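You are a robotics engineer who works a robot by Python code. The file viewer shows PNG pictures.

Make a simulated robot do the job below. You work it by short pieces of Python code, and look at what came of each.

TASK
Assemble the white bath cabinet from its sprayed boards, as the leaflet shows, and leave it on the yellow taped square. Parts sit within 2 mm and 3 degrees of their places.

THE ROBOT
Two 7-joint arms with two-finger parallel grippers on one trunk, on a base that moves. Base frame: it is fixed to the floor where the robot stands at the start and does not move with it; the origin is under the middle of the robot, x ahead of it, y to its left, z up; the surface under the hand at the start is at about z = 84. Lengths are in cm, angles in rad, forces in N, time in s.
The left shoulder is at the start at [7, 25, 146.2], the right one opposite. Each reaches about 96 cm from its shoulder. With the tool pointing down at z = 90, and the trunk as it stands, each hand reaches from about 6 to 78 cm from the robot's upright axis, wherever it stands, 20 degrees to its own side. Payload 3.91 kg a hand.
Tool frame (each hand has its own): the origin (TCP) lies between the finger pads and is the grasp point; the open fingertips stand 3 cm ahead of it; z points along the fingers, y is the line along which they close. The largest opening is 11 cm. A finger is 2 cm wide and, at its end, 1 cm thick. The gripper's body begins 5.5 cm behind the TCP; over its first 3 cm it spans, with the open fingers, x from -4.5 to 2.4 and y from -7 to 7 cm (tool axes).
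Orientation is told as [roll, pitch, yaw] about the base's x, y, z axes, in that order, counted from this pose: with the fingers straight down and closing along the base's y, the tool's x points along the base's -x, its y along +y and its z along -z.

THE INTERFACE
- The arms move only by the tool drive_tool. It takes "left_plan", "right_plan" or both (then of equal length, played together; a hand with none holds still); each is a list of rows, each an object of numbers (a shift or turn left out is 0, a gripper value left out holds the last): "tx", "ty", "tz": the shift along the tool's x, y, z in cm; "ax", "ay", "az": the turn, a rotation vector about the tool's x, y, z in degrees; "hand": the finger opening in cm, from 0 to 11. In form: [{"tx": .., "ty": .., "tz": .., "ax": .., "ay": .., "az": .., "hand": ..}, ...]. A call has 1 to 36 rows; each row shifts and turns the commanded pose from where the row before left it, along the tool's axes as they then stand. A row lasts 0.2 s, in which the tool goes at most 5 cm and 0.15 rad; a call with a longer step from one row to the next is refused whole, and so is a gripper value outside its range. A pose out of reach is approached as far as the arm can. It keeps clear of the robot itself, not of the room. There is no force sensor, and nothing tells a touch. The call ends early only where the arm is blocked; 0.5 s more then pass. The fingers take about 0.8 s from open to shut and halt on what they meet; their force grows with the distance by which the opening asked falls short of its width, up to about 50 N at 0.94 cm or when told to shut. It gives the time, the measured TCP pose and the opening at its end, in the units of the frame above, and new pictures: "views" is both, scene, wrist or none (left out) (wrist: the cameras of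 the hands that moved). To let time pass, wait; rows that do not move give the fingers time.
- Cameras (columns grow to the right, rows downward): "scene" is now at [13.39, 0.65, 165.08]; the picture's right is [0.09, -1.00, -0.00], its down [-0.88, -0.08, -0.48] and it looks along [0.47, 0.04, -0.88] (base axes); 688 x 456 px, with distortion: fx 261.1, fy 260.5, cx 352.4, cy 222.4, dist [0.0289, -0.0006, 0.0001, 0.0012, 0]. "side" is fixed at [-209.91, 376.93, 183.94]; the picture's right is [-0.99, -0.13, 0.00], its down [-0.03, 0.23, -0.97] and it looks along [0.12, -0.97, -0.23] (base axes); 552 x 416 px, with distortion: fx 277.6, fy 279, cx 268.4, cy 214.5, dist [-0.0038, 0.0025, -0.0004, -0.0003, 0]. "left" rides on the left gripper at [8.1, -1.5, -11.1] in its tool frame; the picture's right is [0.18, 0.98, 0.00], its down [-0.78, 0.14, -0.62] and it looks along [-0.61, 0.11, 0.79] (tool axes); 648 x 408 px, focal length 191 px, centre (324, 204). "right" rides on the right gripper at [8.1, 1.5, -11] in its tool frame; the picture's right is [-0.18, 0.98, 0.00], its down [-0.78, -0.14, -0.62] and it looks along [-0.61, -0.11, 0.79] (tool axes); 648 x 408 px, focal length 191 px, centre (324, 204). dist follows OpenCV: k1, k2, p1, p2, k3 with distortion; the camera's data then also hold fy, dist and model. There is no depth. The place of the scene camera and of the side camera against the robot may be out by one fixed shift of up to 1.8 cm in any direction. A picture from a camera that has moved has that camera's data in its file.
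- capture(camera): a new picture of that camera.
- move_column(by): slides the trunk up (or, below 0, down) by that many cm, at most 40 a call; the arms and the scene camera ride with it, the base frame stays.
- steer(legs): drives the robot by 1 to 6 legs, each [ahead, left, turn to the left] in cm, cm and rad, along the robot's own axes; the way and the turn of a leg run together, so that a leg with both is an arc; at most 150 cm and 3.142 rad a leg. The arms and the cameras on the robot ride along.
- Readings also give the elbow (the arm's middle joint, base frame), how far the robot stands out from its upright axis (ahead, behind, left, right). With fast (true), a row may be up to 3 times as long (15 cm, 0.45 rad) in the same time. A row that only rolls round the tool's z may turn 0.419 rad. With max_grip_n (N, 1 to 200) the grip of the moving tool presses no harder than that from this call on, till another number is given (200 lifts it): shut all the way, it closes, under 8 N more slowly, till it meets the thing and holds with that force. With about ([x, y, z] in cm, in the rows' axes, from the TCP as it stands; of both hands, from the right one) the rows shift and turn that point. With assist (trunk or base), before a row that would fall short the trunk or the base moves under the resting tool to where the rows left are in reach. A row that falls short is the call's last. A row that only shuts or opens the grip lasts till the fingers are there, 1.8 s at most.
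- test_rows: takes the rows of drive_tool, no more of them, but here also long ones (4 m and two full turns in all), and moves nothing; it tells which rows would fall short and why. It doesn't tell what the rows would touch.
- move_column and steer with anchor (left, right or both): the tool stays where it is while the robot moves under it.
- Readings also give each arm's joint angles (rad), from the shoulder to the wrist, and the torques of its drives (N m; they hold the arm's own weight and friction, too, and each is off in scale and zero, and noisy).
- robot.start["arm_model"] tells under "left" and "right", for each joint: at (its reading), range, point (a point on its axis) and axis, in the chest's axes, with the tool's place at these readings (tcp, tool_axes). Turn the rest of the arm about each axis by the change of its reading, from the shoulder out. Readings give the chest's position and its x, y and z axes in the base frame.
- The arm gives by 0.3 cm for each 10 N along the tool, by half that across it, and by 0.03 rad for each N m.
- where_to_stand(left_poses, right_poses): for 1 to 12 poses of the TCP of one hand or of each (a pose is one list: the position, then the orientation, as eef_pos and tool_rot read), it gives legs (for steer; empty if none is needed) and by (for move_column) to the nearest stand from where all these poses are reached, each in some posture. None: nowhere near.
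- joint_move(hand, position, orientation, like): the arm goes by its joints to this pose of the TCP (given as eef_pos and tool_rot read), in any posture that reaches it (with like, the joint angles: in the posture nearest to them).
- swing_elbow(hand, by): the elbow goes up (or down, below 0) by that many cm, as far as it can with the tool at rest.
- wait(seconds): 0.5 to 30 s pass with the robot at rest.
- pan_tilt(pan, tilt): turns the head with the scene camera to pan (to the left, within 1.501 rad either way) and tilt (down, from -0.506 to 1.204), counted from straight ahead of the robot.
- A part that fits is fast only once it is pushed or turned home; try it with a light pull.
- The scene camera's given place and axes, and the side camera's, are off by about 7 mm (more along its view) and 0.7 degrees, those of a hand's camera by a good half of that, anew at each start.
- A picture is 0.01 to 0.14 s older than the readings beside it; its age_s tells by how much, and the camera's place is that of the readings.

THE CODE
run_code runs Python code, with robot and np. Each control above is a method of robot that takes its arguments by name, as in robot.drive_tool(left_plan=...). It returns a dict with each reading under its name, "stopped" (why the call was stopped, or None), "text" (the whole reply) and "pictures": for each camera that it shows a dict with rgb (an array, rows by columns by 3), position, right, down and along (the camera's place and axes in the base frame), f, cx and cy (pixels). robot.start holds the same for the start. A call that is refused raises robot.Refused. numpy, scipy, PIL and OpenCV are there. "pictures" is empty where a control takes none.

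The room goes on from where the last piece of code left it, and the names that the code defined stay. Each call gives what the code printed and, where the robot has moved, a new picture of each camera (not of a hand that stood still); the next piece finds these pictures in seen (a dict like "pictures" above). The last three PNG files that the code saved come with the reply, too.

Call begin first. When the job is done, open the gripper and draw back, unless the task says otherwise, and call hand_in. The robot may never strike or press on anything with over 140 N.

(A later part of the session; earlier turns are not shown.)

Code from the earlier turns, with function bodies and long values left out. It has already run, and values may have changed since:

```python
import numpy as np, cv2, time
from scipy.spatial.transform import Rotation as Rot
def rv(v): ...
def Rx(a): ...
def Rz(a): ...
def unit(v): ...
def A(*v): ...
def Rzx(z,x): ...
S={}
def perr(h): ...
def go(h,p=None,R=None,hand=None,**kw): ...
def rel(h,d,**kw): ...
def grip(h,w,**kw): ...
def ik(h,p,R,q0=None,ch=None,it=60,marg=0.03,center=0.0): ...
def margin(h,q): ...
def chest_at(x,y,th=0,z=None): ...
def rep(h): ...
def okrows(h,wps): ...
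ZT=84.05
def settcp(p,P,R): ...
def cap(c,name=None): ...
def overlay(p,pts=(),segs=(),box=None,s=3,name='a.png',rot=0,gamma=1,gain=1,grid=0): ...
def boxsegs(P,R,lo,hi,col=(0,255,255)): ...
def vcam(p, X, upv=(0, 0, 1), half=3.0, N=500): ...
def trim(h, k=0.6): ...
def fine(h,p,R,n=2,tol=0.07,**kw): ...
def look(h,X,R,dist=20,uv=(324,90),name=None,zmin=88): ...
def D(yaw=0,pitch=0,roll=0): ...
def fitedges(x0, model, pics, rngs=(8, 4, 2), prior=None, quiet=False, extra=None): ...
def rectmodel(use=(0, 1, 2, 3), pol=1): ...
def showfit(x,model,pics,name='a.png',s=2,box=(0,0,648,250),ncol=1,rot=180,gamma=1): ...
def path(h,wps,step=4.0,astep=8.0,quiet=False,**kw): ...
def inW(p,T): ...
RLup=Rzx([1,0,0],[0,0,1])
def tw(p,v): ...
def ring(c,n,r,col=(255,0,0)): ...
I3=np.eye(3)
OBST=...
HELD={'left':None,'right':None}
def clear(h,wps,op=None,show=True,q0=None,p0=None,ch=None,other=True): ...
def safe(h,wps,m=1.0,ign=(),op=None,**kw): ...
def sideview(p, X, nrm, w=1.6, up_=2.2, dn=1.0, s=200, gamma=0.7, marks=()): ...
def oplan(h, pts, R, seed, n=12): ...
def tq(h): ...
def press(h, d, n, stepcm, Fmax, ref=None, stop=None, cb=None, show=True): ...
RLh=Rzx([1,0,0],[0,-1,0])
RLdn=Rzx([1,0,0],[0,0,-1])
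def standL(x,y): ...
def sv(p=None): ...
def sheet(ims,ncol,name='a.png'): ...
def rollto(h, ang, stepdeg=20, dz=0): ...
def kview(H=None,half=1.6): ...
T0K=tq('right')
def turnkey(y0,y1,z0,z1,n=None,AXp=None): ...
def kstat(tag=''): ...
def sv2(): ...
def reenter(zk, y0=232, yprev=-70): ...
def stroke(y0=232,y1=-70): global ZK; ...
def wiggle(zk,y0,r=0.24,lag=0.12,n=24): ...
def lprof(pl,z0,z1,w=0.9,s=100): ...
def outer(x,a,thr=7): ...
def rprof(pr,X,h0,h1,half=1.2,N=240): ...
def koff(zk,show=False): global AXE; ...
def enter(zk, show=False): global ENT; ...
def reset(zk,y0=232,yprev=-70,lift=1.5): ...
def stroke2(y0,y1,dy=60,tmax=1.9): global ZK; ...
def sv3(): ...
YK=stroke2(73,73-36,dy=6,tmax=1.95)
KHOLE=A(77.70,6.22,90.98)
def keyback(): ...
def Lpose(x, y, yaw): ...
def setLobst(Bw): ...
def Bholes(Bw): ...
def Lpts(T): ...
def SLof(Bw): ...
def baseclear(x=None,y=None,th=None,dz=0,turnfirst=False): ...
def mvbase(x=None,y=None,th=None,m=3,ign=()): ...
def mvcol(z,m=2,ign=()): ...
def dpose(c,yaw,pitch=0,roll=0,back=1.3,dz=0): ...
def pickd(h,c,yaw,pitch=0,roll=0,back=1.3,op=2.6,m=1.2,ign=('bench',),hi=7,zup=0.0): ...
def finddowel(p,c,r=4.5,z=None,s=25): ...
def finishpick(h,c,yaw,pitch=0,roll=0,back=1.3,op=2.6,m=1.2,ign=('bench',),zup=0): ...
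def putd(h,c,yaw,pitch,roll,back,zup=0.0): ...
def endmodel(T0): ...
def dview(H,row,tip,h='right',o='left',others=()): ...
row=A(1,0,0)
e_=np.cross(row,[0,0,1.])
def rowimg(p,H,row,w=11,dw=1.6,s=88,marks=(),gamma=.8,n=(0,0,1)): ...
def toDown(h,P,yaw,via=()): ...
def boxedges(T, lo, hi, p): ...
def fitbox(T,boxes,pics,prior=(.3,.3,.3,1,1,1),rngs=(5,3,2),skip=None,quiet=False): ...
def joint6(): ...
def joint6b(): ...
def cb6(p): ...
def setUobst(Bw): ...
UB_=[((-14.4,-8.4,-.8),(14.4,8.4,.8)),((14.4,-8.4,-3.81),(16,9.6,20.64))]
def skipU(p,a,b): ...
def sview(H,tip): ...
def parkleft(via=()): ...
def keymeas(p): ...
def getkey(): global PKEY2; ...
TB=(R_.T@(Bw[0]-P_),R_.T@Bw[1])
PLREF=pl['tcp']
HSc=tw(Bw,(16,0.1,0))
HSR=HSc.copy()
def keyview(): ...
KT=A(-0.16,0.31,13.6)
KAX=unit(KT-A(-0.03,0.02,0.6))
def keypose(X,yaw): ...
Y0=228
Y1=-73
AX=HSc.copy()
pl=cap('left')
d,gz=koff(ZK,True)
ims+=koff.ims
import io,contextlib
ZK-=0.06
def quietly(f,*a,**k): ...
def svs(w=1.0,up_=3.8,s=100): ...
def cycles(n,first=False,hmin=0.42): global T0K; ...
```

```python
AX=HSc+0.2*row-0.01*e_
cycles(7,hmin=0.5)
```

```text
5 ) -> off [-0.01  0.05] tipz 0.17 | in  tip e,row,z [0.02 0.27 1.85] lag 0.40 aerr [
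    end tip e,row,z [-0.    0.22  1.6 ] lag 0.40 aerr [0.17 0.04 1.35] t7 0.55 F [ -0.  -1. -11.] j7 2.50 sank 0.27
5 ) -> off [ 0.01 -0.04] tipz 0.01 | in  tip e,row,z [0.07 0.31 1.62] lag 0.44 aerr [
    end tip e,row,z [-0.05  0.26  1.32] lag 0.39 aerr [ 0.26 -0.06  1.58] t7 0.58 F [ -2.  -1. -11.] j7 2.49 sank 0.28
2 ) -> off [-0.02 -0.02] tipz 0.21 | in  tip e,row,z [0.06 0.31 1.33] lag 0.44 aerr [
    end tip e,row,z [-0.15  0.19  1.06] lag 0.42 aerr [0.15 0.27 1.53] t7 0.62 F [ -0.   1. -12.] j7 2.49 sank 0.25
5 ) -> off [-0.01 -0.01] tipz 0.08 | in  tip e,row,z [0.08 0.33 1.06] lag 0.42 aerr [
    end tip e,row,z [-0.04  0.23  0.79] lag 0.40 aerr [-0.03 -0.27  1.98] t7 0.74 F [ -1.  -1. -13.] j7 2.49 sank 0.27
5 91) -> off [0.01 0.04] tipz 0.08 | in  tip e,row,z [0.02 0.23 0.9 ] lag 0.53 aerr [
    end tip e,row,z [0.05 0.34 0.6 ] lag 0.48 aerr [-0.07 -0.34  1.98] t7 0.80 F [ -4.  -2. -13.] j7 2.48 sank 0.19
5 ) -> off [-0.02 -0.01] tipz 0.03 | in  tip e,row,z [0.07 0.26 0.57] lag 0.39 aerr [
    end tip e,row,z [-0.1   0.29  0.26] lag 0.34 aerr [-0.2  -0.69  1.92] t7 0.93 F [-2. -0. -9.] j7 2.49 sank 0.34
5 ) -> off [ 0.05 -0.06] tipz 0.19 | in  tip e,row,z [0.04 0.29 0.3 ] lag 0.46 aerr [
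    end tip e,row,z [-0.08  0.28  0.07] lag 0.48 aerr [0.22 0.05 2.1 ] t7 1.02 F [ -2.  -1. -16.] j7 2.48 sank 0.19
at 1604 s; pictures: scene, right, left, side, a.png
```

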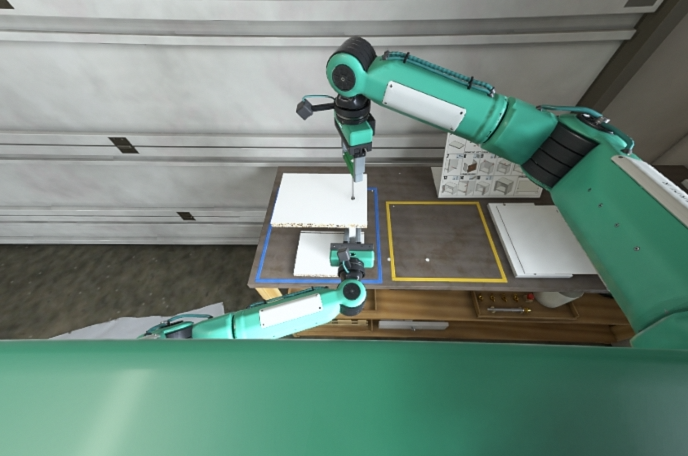

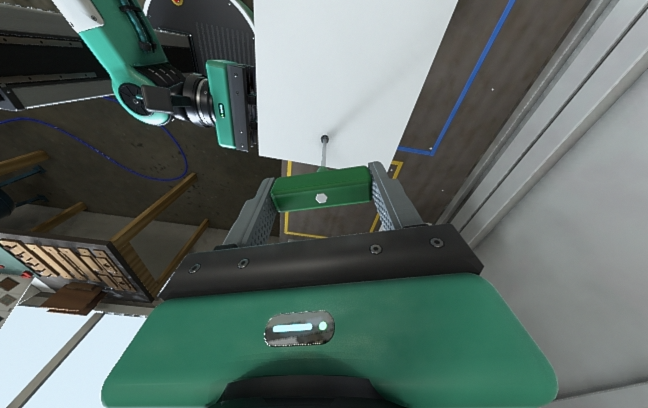

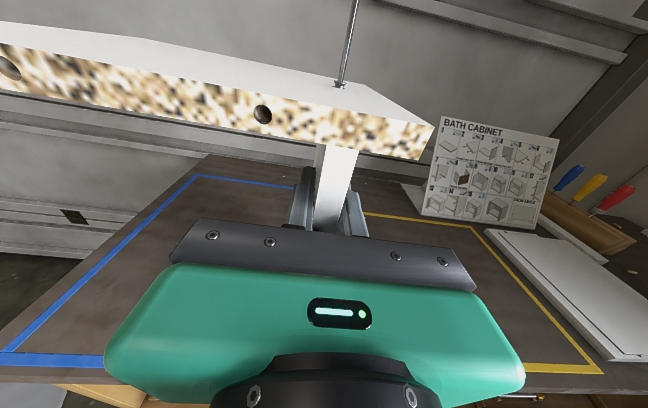

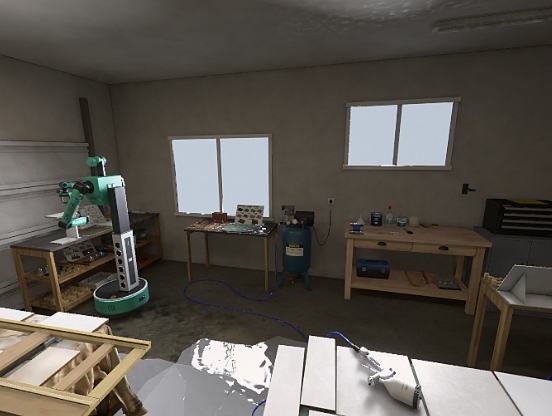

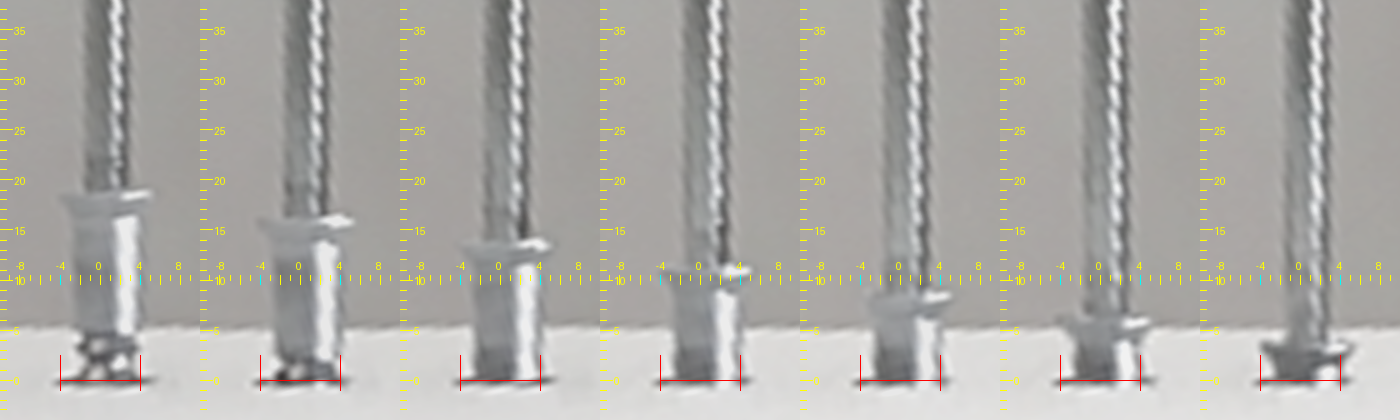

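```python
def finishscrew(coarse=((60,),),first_full=True):
    global T0K,YK
    ims=[]
    for st in range(3):
        quietly(reset,ZK,Y0,Y1); T0K=tq('right'); ok=quietly(enter,ZK); assert ok
        y=Y0; done=False
        while y>Y1+0.1:
            t=tq('right')[6]-T0K[6]; h=ZK+0.27-HSc[2]
            dy=6 if t>1.33 else (50 if (h>0.2 and st==0) else 16)
            y=quietly(stroke2,y,max(Y1,y-dy),dy=dy); t=tq('right')[6]-T0K[6]; print('%d:%.2f(h%.2f)'%(y,t,ZK+0.27-HSc[2]),end=' ')
            if t>1.93: done=True; break
        print(); ims.append(svs(1.2,0.9,200)); YK=y
        if done or ZK+0.27-HSc[2]<-0.12: break
    sheet(ims,3); return done
finishscrew()
```

```text
178:1.08(h0.31) 128:1.08(h0.27) 78:1.10(h0.25) 28:1.14(h0.22) -22:0.97(h0.09) -38:1.16(h0.17) -54:1.08(h0.13) -70:0.93(h0.08) -73:1.11(h0.11) 
212:0.92(h0.16) 196:1.12(h0.06) 180:1.11(h0.10) 164:1.12(h-0.00) 148:1.15(h-0.00) 132:1.09(h-0.03) 116:1.14(h-0.11) 100:0.93(h-0.01) 84:1.11(h-0.09) 68:1.15(h-0.07) 52:1.15(h-0.08) 36:1.63(h-0.03) 30:1.97(h-0.07)
at 1642 s; pictures: scene, right, left, side, a.png
```

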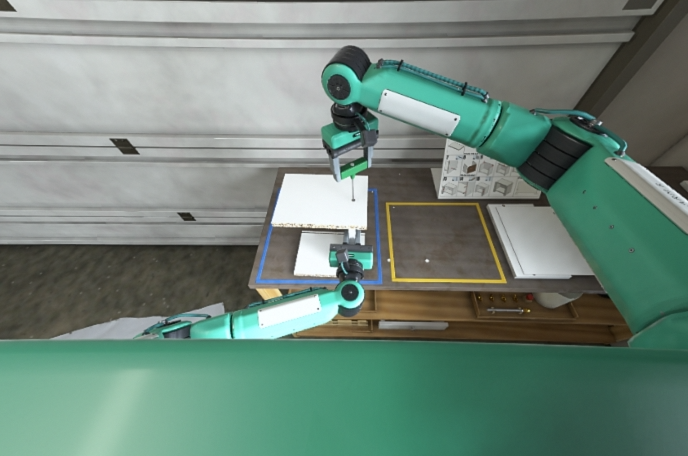

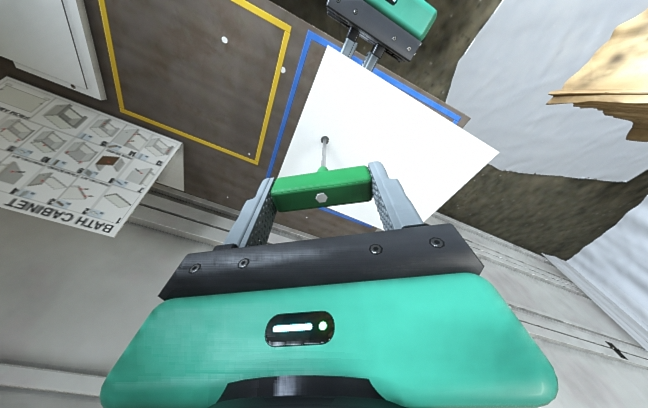

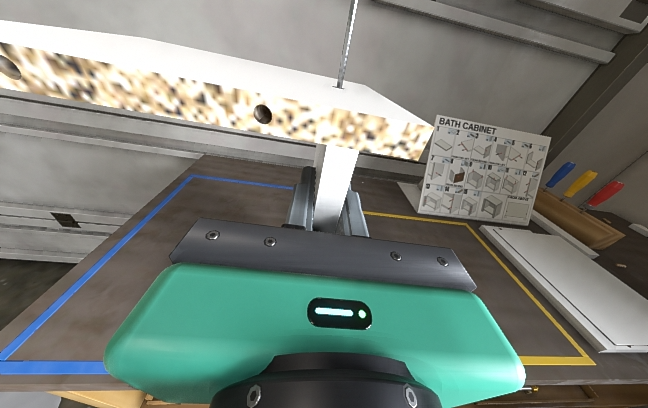

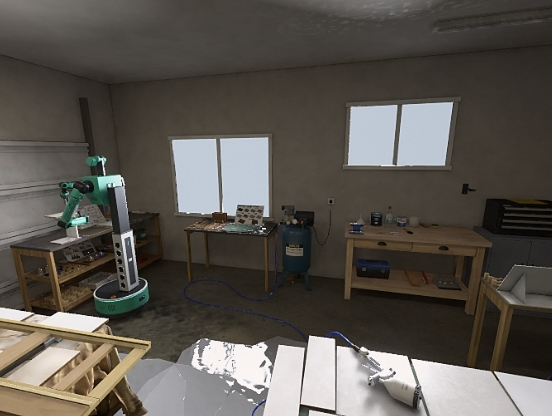

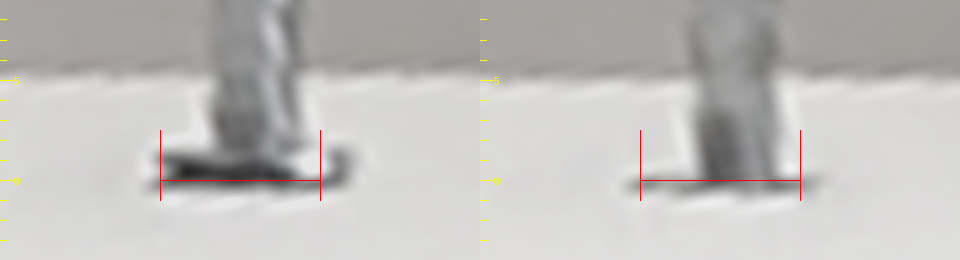

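```python
def keyout():
    go('right',*keypose(A(AX[0],AX[1],ZK+0.0),YK+6),quiet=True)
    go('right',*keypose(A(AX[0],AX[1],ZK+3),YK+6),step=0.6,quiet=True); trim('right',0.9); rel('right',(0,0,2),quiet=True)
keyout(); del OBST['scr']
pl=cap('left'); Bw=inW(pl,TB); print(Bw[0],np.degrees(Rot.from_matrix(Bw[1]@Lpose(0,0,180)[1].T).as_rotvec()))
grip('left',4.5); rel('left',(-9,0,0),step=2,quiet=True); trim('left'); setUobst(Bw); pl=cap('left')
Bw=fitbox(Bw,UB_,[pl],prior=(.3,.3,.2,.3,.3,1),skip=skipU); setUobst(Bw); print(Bw[0],np.degrees(Rot.from_matrix(Bw[1]@Lpose(0,0,180)[1].T).as_rotvec()))
parkleft()
safe('right',[(A(52,80,136),D(20)),(A(48,62,134),D(1))],m=2,quiet=True)
def putkey():
    mvbase(-6,55,0); mvcol(133); mvbase(6,55,0)
    Rk2=PKEY2[1]; P=KHOLE+A(0,0,0.7)-Rk2@KT
    safe('right',[(P+A(-6,3,5),Rk2),(P+A(0,0,3),Rk2)],m=1.5,quiet=True); trim('right')
    pr=fine('right',P,Rk2,step=1.5)
    v=vcam(pr,KHOLE,half=2,N=500); overlay(v,segs=ring(KHOLE,(0,0,1),.5),pts=[tw(pr,KT)],s=1,gamma=.7)
putkey()
```

```text
[ 53.41 102.52  99.94] [-0.14 -0.2  -0.24]
left opening 4.51
fit [-0.053, -0.029, 0.013, 0.061, 0.108, 0.174] n 320 med 0.08
[ 53.36 102.49  99.95] [-0.08 -0.09 -0.07]
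baseW [-6.71 54.15 -1.41]
chest z 133.1
baseW [ 6.19 55.24  0.14]
right fine [ 77.3    6.14 105.21] e [-0.04 -0.03 -0.07] [-0.07  0.    0.28]
at 1665 s; pictures: scene, right, left, side, a.png
```

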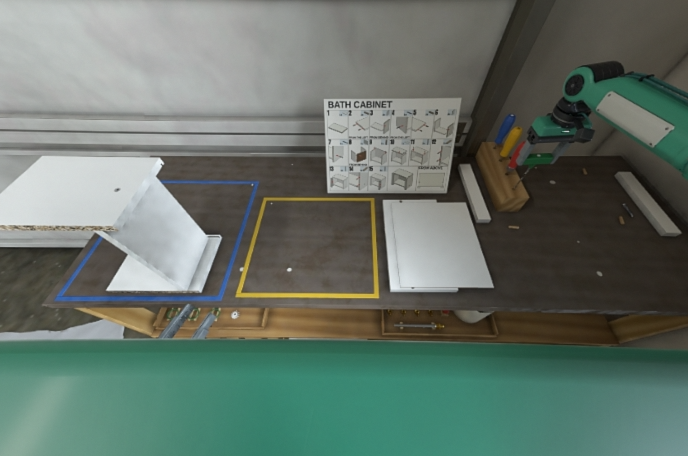

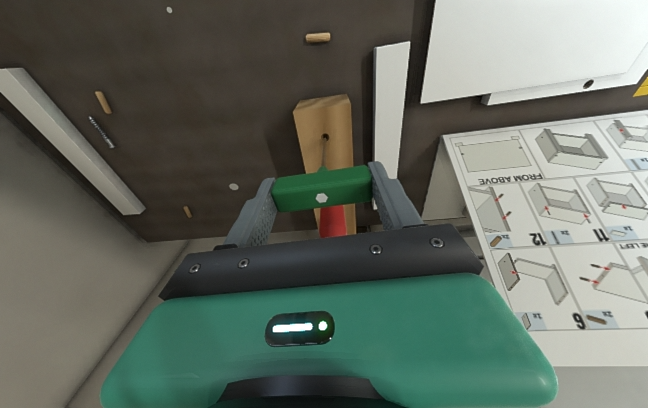

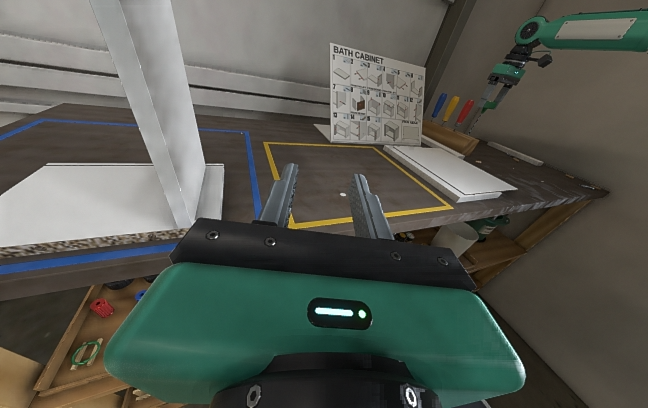

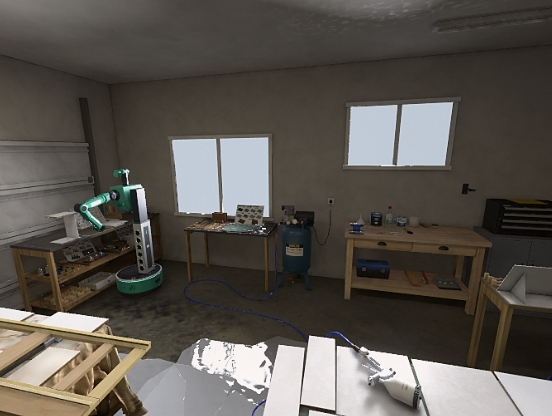

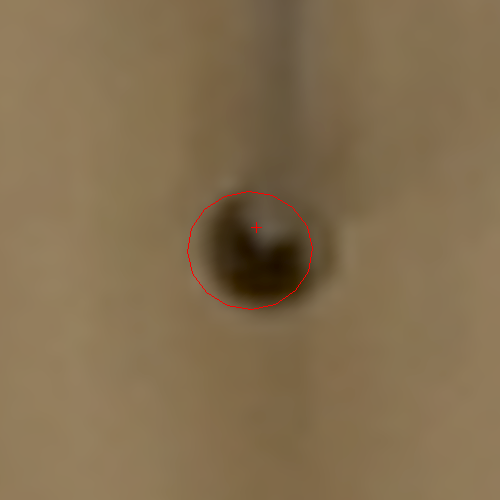

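```python
def keyback():
    rel('right',(0,-0.04,0),quiet=True)
    log=press('right',(0,0,-1),3,0.5,8)
    assert log[-1][0]>1.1
    go('right',PKEY2[0]+A(0.05,-0.05,0.5),PKEY2[1],step=1.2,quiet=True)
    log=press('right',(0,0,-1),4,0.22,5)
    rel('right',(0,0,max(0,log[-1][1]-0.1)),quiet=True); p=cap('right'); print(p['tcp'][0]-PKEY2[0])
    grip('right',9.5); rel('right',(0,0,9),step=2,quiet=True)
    HELD['right']=None; OBST['key']=(A(0,0,0),I3,A(76,2,92),A(79.5,10.5,98.8))
    return cap('right')
p=keyback(); print(keymeas(p))
safe('right',[(A(62,16,112),D(0))],m=2,quiet=True)
p=look('right',A(60,32,ZT+1.9),D(0,-10),dist=36,uv=(324,110),name='TB1')
xK=fitedges([61.46,31.92,0.55,29.8,24.86,85.95],rectmodel(),[p],prior=[1,1,2,.1,.1,.02]); showfit(xK,rectmodel(),[p],s=3)
```

```text
press (travel,lag,N) [(0.29, 0.21, 0), (0.65, 0.35, -2), (1.27, 0.23, -2)]
press (travel,lag,N) [(0.25, -0.03, 0), (0.4, 0.04, -1), (0.6, 0.06, 0), (0.68, 0.2, 2)]
[ 0.17 -0.14  0.02]
right opening 9.52
(array([77.18,  6.27, 97.58]), np.float64(3.414641511730013))
fit [61.322, 31.962, 0.614, 29.771, 24.799, 85.948] n 206 med 0.08
at 1678 s; pictures: scene, right, side, a.png
```

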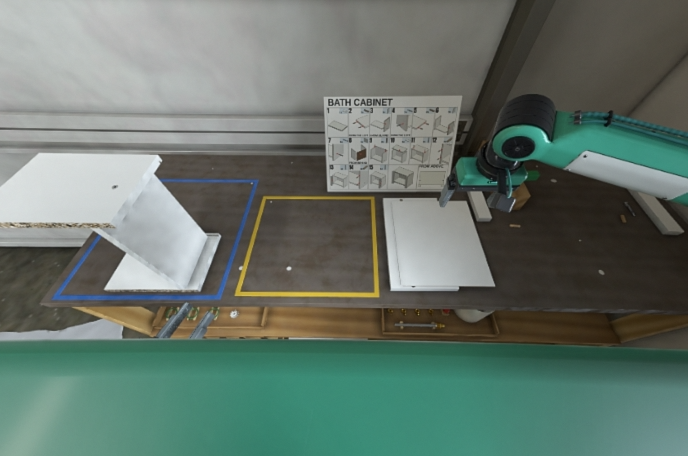

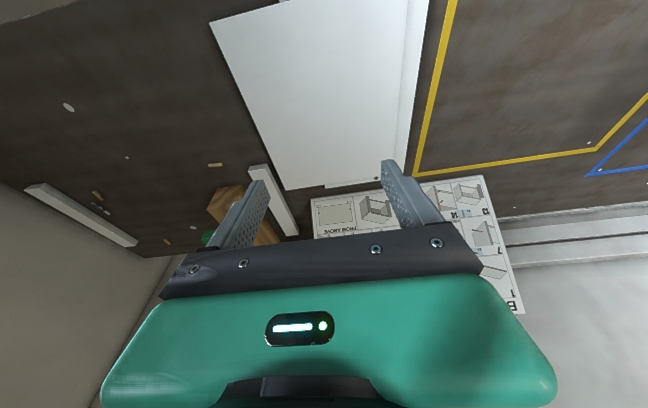

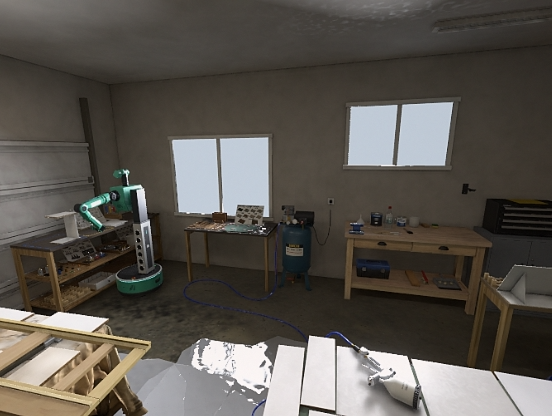

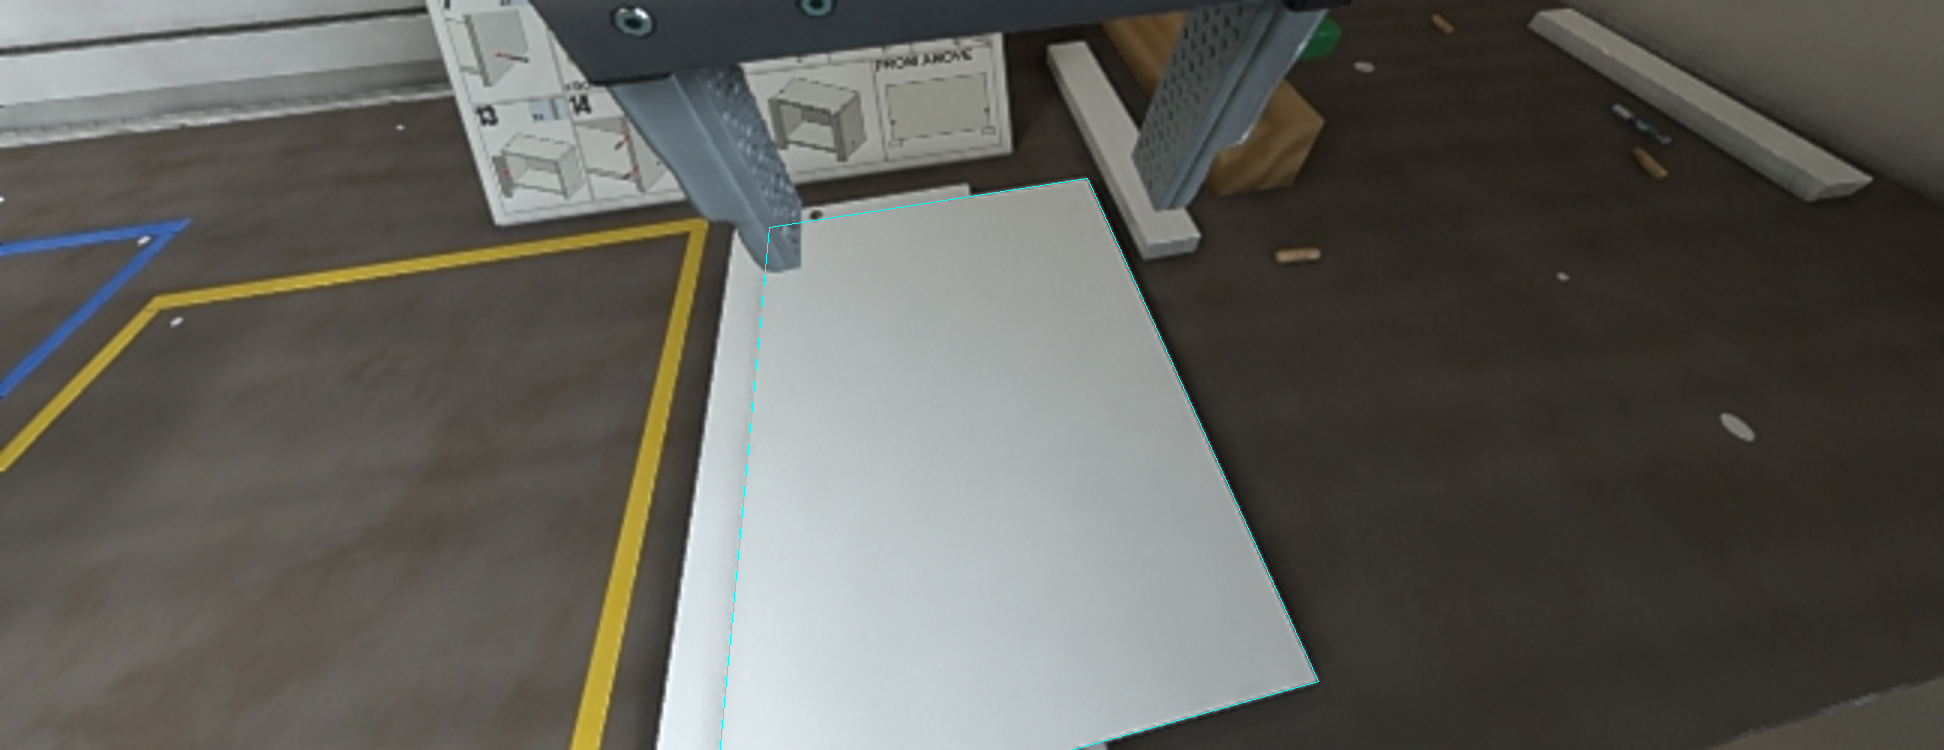

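```python
safe('right',[(A(50,15,116),D(0))],m=2,quiet=True)
def tiparc(Bw,sx=-1):
    R=Bw[1]; piv=tw(Bw,(-16,0,-3.81)); ax=R[:,1]
    P0=tw(Bw,(15.2,0.3,20.64-2.0)); R0_=Rzx(-R[:,2],sx*R[:,1])
    return lambda a:(piv+rv(ax*a)@(P0-piv),rv(ax*a)@R0_)
arc=tiparc(Bw)
for a in(0,45,90): print(arc(a)[0],arc(a)[1][:,2])
for bx,by in[(-8,75),(-8,85),(-8,95),(0,85),(0,95)]:
    for cz in(135,145):
        ch=chest_at(bx,by,0,cz); q,e=ik('left',*arc(90),A(1.2,0.5,-1.2,1.4,1.4,-1.6,0.8),ch,center=0.5); ms=[]
        for a in range(90,-1,-10):
            q,e=ik('left',*arc(a),q,ch,it=30,center=0.3); ms.append(margin('left',q).min() if e<0.2 else -1)
        print(bx,by,cz,round(min(ms),2),q)
```

```text
[ 53.65 121.15 115.13] [-0. -1.  0.]
[ 53.61  92.52 121.9 ] [ 0.   -0.71 -0.71]
[ 53.61  67.49 106.45] [ 0. -0. -1.]
-8 75 135 0.12 [ 0.68  0.76 -0.18  0.92  2.3  -1.89  0.08]
-8 75 145 0.05 [ 0.71  0.69 -0.28  0.66  2.22 -1.96 -0.18]
-8 85 135 0.22 [ 0.56  0.65 -0.11  1.21  2.22 -1.7   0.21]
-8 85 145 0.17 [ 0.53  0.61 -0.19  1.01  2.19 -1.74 -0.03]
-8 95 135 -1 [ 0.51  0.53 -0.14  1.39  2.12 -1.54  0.29]
-8 95 145 -1 [ 0.46  0.5  -0.19  1.21  2.1  -1.58  0.06]
0 85 135 0.29 [ 0.3   0.7   0.04  1.5   2.27 -1.65  0.27]
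0 85 145 0.27 [ 0.26  0.67 -0.06  1.33  2.24 -1.68  0.03]
0 95 135 -1 [ 0.29  0.58 -0.03  1.67  2.15 -1.49  0.36]
0 95 145 -1 [ 0.23  0.55 -0.1   1.5   2.13 -1.52  0.12]
at 1680 s; pictures: scene, right, left, side
```

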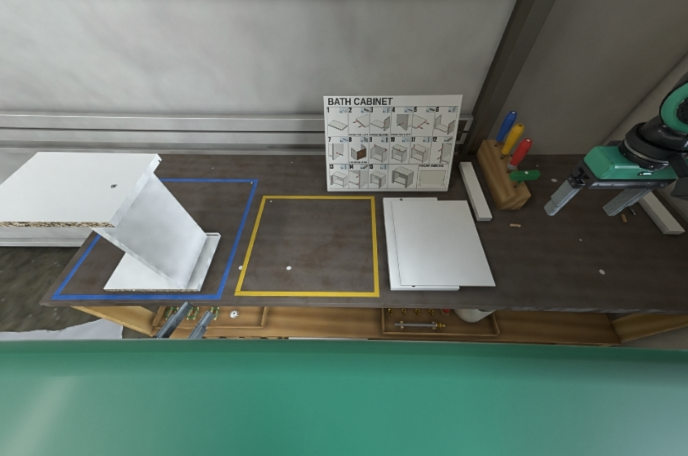

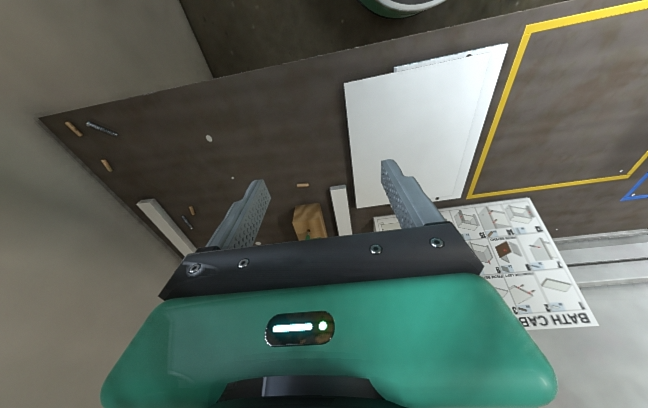

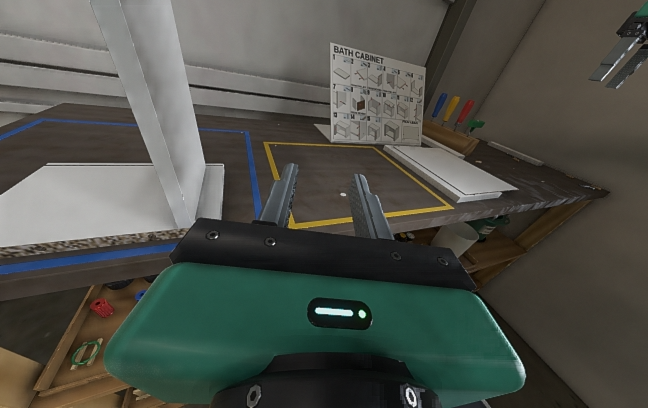

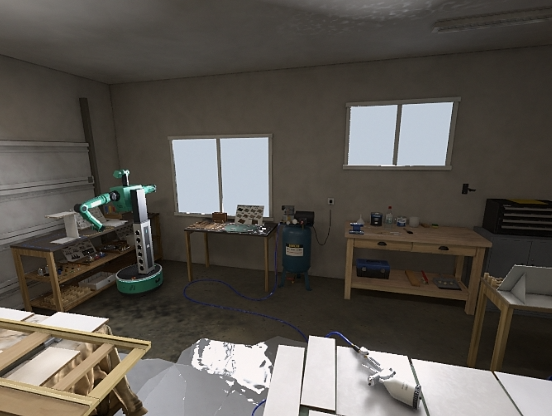

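```python
mvbase(0,55,0); mvcol(138); mvbase(0,83,0)
P0,R0_=arc(0); pre=P0-7.5*R0_[:,2]
w=oplan('left',[A(31,128,110),A(38,136,115),pre+A(0,3,0)],R0_,A(0.3,0.7,0.04,1.5,2.27,-1.65,0.27),n=14)+[(pre,R0_)]
safe('left',w,m=1.5); trim('left'); pl=cap('left')
UB3=UB_+[((-16,-8.4,-3.81),(-14.4,9.6,20.64))]
Bf=fitbox(Bw,[UB_[1]],[pl],prior=(.3,.3,.2,.2,.2,.4)); overlay(pl,segs=fitbox.segs[id(pl)],box=(150,0,500,260),s=3,rot=90)
```

```text
baseW [-0.49 55.02 -0.15]
chest z 137.99
baseW [ 0.12 82.81  0.48]
UNSAFE {} left hand would fall short: row 14, 15 (row 14: joint 1 at its end (1 is at the shoulder); short by 1.8 cm and 0.192 rad; another posture of the arm reaches the last pose; with assist the robot looks for a place from which the rows are in reach)
Traceback (most recent call last):
  File "code190", line 4, in <module>
    safe('left',w,m=1.5); trim('left'); pl=cap('left')
    ~~~~^^^^^^^^^^^^^^^^
RuntimeError: unsafe
at 1685 s; pictures: scene, right, left, side
```

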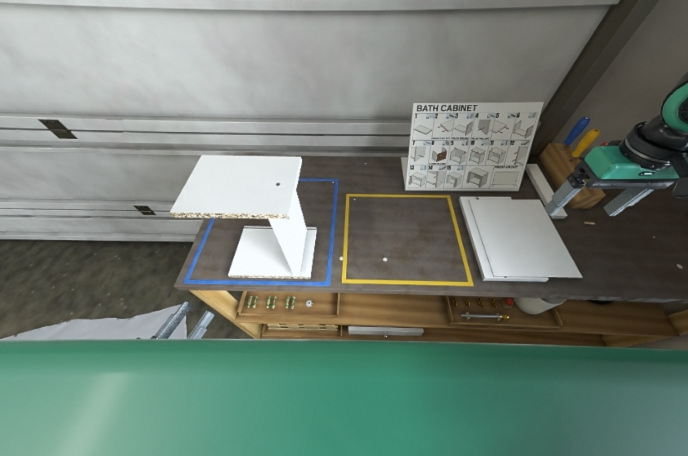

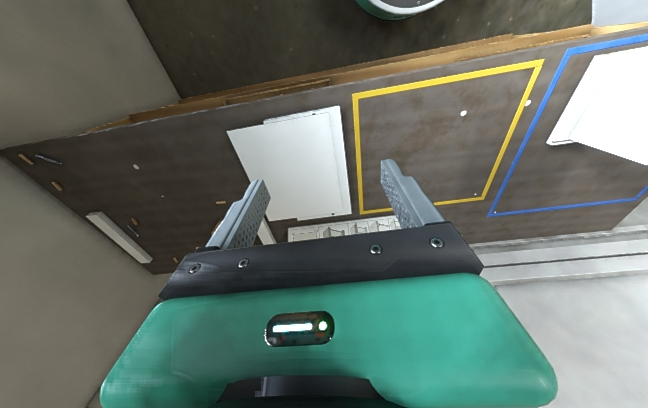

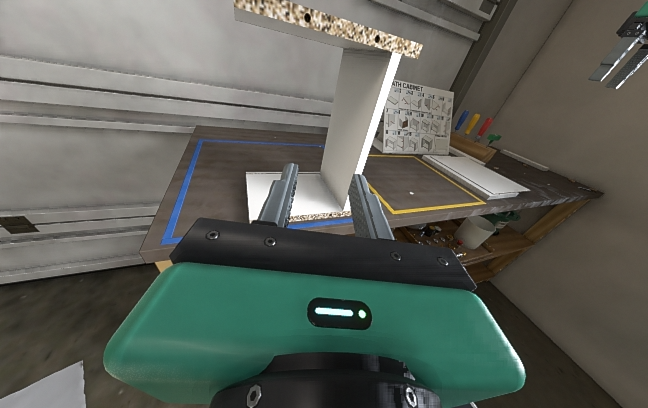

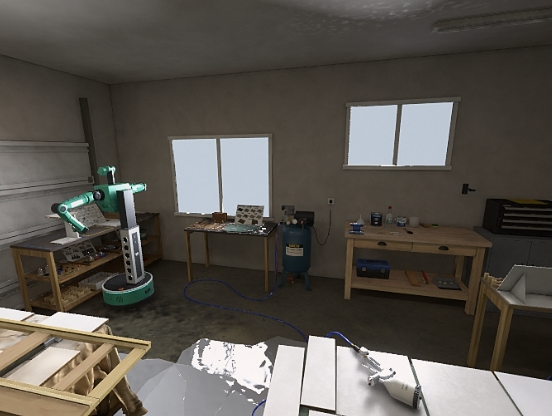

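```python
rep('left')
for w in([(A(36,122,112),Rz(-10)@RLup),(A(37,126,114),Rz(-10)@RLh),(A(42,131,115),Rz(-50)@RLh),(pre+A(-2,2,0),Rz(-85)@RLh),(pre,R0_)],):
    clear('left',w); print(okrows('left',w))
    for k in range(1,5): clear('left',w[:k])
```

```text
left pos [ 26.65 117.97 103.78] err [0. 0. 0.] aerr [0. 0. 0.] open 4.51 q [-0.04  1.48 -1.47  2.22  1.33  1.29  2.45] elb [  7. 148. 132.]
clear {'SR': 2.9} ikerr 0.00 marg 0.05 q [ 0.57  1.11 -0.69  1.2  -0.36  1.64  2.95]
(True, 'every row is in reach')
clear {'SR': 5.8} ikerr 0.00 marg 0.15 q [ 0.13  1.64 -1.31  2.36  1.71  1.17  2.43]
clear {'SR': 5.4} ikerr 0.00 marg 0.15 q [ 0.13  1.76 -1.27  2.33  1.69  1.14  1.01]
clear {'SR': 4.6} ikerr 0.00 marg 0.15 q [ 0.1   1.75 -0.98  1.84  0.71  1.06  2.05]
clear {'SR': 4.6} ikerr 0.00 marg 0.11 q [ 0.47  1.2  -0.66  1.27 -0.27  1.56  2.9 ]
at 1685 s; pictures: scene, side
```

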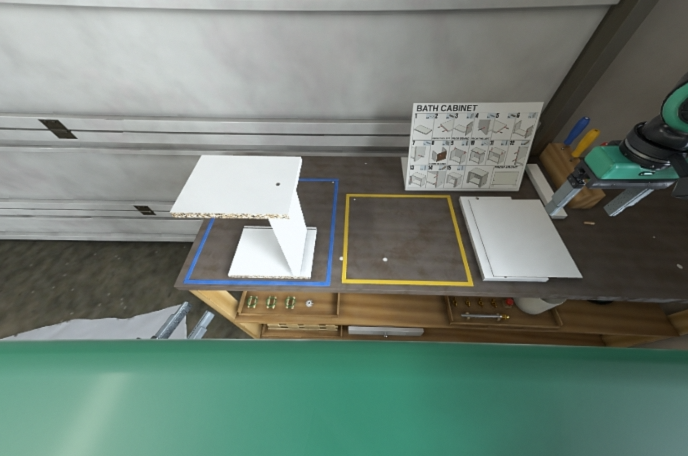

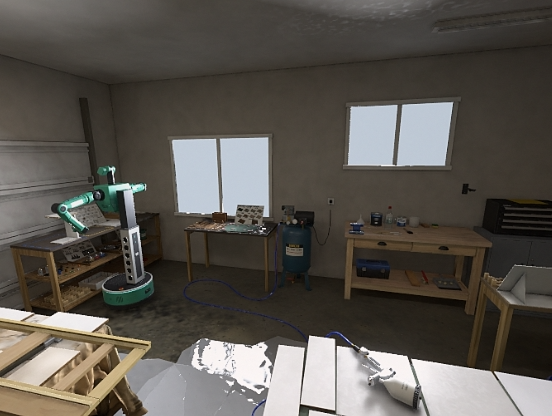

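```python
arc=tiparc(Bw,+1); P0,R0_=arc(0); pre=P0-7.5*R0_[:,2]
w=[(A(36,122,112),Rz(-10)@RLup),(A(37,126,114),Rz(-10)@RLh),(A(40,131,115),Rz(-35)@RLdn),(A(47,134,115),Rz(-70)@Rx(45)@RLdn),(pre+A(0,2,0),R0_),(pre,R0_)]
clear('left',w); print(okrows('left',w))
print(okrows('left',w+[arc(a) for a in range(0,91,10)]))
```

```text
clear {'SR': 2.9} ikerr 0.00 marg 0.15 q [ 0.6   1.12 -0.74  1.2  -0.33  1.63 -0.21]
(True, 'every row is in reach')
(True, 'every row is in reach')
at 1685 s; pictures: scene, side
```

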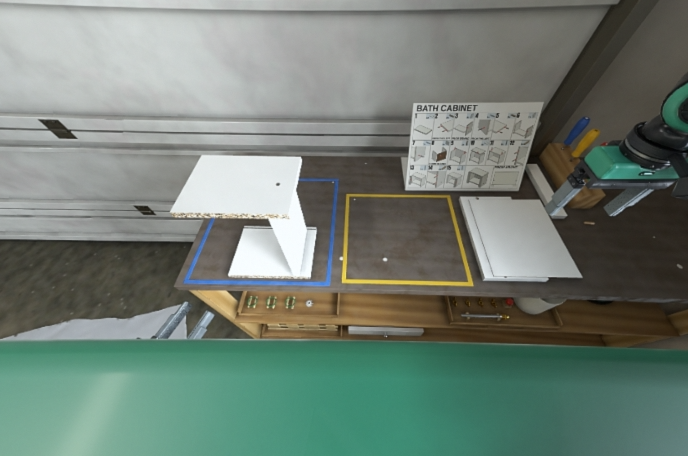

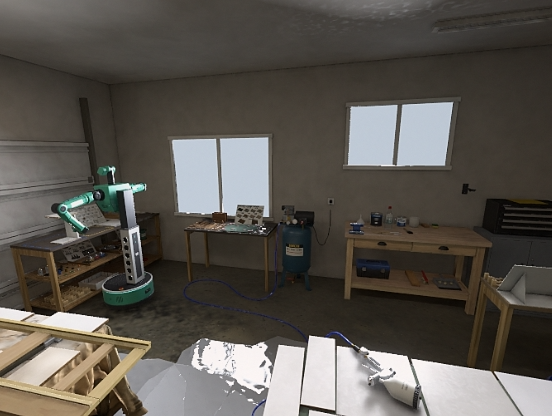

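```python
safe('left',w,m=1.5); trim('left'); pl=fine('left',pre,R0_,n=1)
Bf=fitbox(Bw,[UB_[1]],[pl],prior=(.3,.3,.2,.2,.2,.4)); overlay(pl,segs=fitbox.segs[id(pl)],box=(150,0,500,260),s=3,rot=90)
print(tiparc(Bf,1)(0)[0]-P0)
```

```text
left pos [ 53.62 128.57 115.15] err [-0.05 -0.08  0.03] aerr [-0.16 -0.14 -0.  ] open 4.51 q [ 0.58  1.14 -0.73  1.23 -0.32  1.62 -0.23] elb [ 18. 144. 124.]
left fine [ 53.75 128.57 115.11] e [ 0.08 -0.09 -0.01] [ 0.25 -0.01 -0.1 ]
fit [-0.904, -0.42, 0.03, -0.166, 0.044, -2.857] n 235 med 0.12
[ 0.04 -0.41 -0.02]
at 1697 s; pictures: scene, left, side, a.png
```

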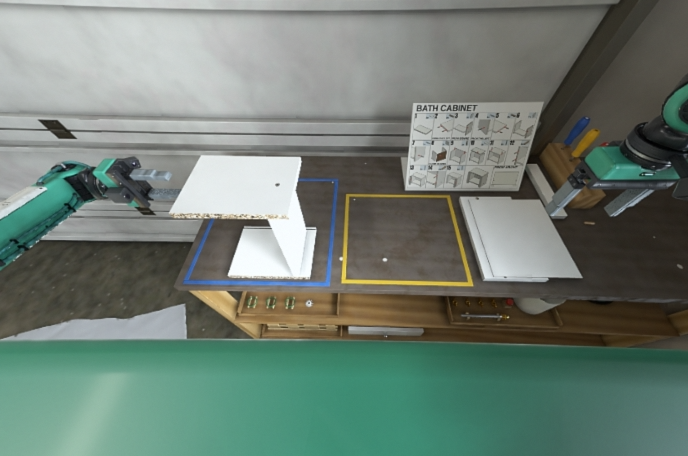

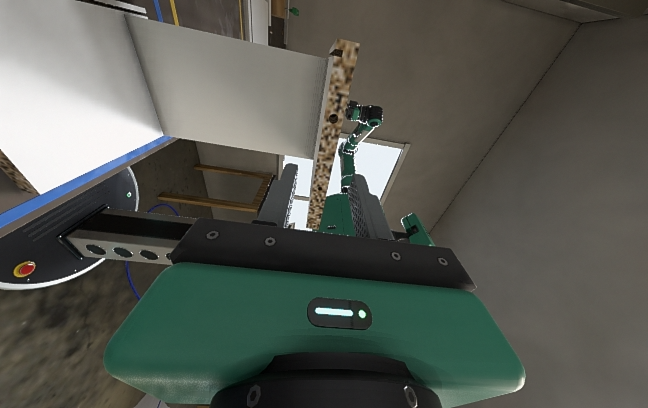

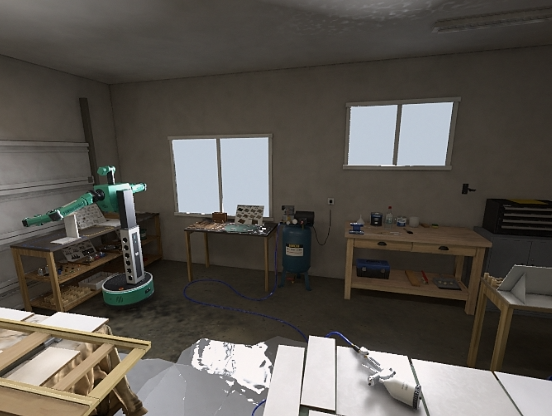

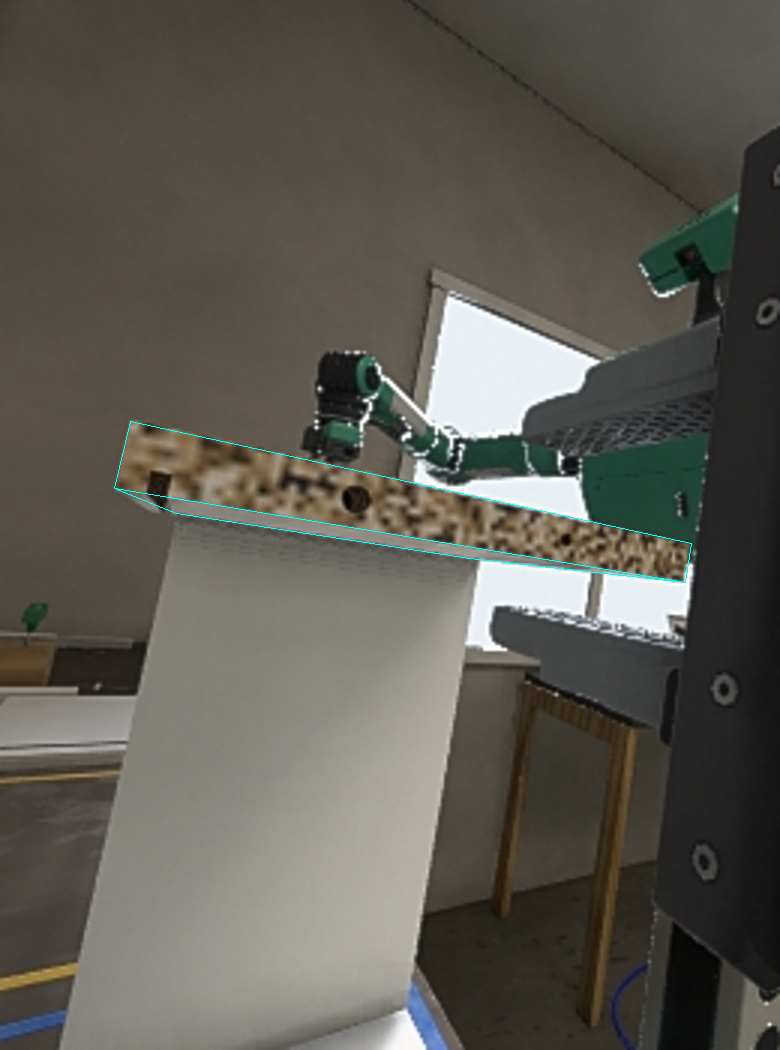

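```python
def Usegs(T,c=(0,255,255)): return sum([boxsegs(T[0],T[1],lo,hi,c) for lo,hi in UB3],[])
pr=cap('right'); ps=cap('scene')
sheet([overlay(pl,segs=Usegs(Bw)+Usegs(Bf,(255,0,0)),box=(0,0,400,260),s=3,name=None),overlay(pr,segs=Usegs(Bw)+Usegs(Bf,(255,0,0)),box=(520,20,648,200),s=5,name=None)],2)
```

```text
Traceback (most recent call last):
  File "code194", line 3, in <module>
    sheet([overlay(pl,segs=Usegs(Bw)+Usegs(Bf,(255,0,0)),box=(0,0,400,260),s=3,name=None),overlay(pr,segs=Usegs(Bw)+Usegs(Bf,(255,0,0)),box=(520,20,648,200),s=5,name=None)],2)
                           ~~~~~^^^^
  File "code194", line 1, in Usegs
    def Usegs(T,c=(0,255,255)): return sum([boxsegs(T[0],T[1],lo,hi,c) for lo,hi in UB3],[])
                                                                                    ^^^
NameError: name 'UB3' is not defined
at 1697 s; pictures: none, as the robot has not moved
```

```python
UB3=UB_+[((-16,-8.4,-3.81),(-14.4,9.6,20.64))]
sheet([overlay(pl,segs=Usegs(Bw)+Usegs(Bf,(255,0,0)),box=(0,0,400,260),s=3,name=None),overlay(pr,segs=Usegs(Bw)+Usegs(Bf,(255,0,0)),box=(520,20,648,200),s=5,name=None)],2)
```

```text
at 1697 s; pictures: a.png
```

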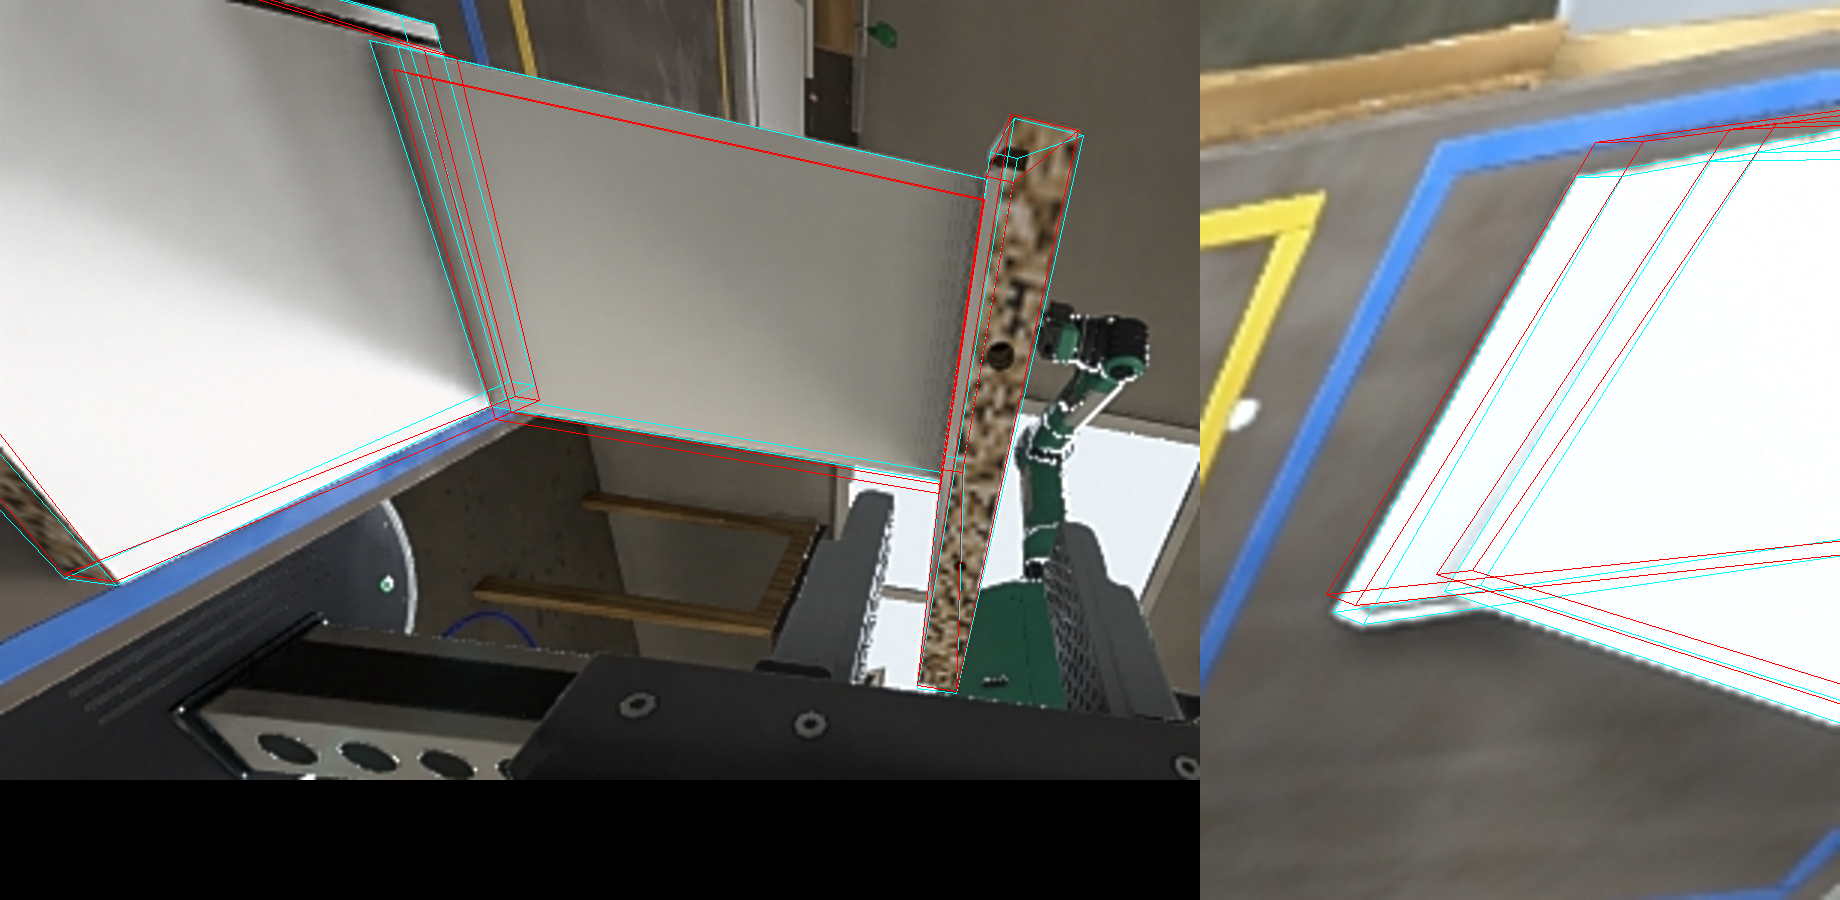

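```python
go('left',P0+A(0,0,0.05),R0_,step=1.5,quiet=True); tL0=tq('left'); grip('left',0); pl=cap('left'); P_,R_=pl['tcp']; TU=(R_.T@(Bw[0]-P_),R_.T@Bw[1])
for k in('B','SL','SR'): del OBST[k]
def tipto(a0,a1,da=2.5,sink=0.0):
    n=int(np.ceil(abs(a1-a0)/da)); path('left',[(arc(a)[0]+A(0,0,0.05-sink),arc(a)[1]) for a in np.linspace(a0,a1,n+1)[1:]],quiet=True)
    pl=cap('left'); T=inW(pl,TU); e,ae=perr('left'); print(a1,'err',e,ae,'pivot',tw(T,(-16,0,-3.81)),'open',S['left_opening']); return pl
tipto(0,6); pl=tipto(6,20)
pr=cap('right'); ps=cap('scene'); T=inW(pl,TU)
sheet([overlay(pl,segs=Usegs(T),box=(0,0,400,260),s=3,name=None),overlay(pr,segs=Usegs(T),box=(520,20,648,200),s=5,name=None)],2)
```

```text
left opening 1.59
6 err [0.03 0.01 0.07] [ 0.03  0.09 -0.06] pivot [53.38 98.55 84.11] open 1.59
20 err [-0.   -0.21  0.01] [0.29 0.26 0.05] pivot [53.25 98.48 84.01] open 1.59
at 1702 s; pictures: scene, left, side, a.png
```

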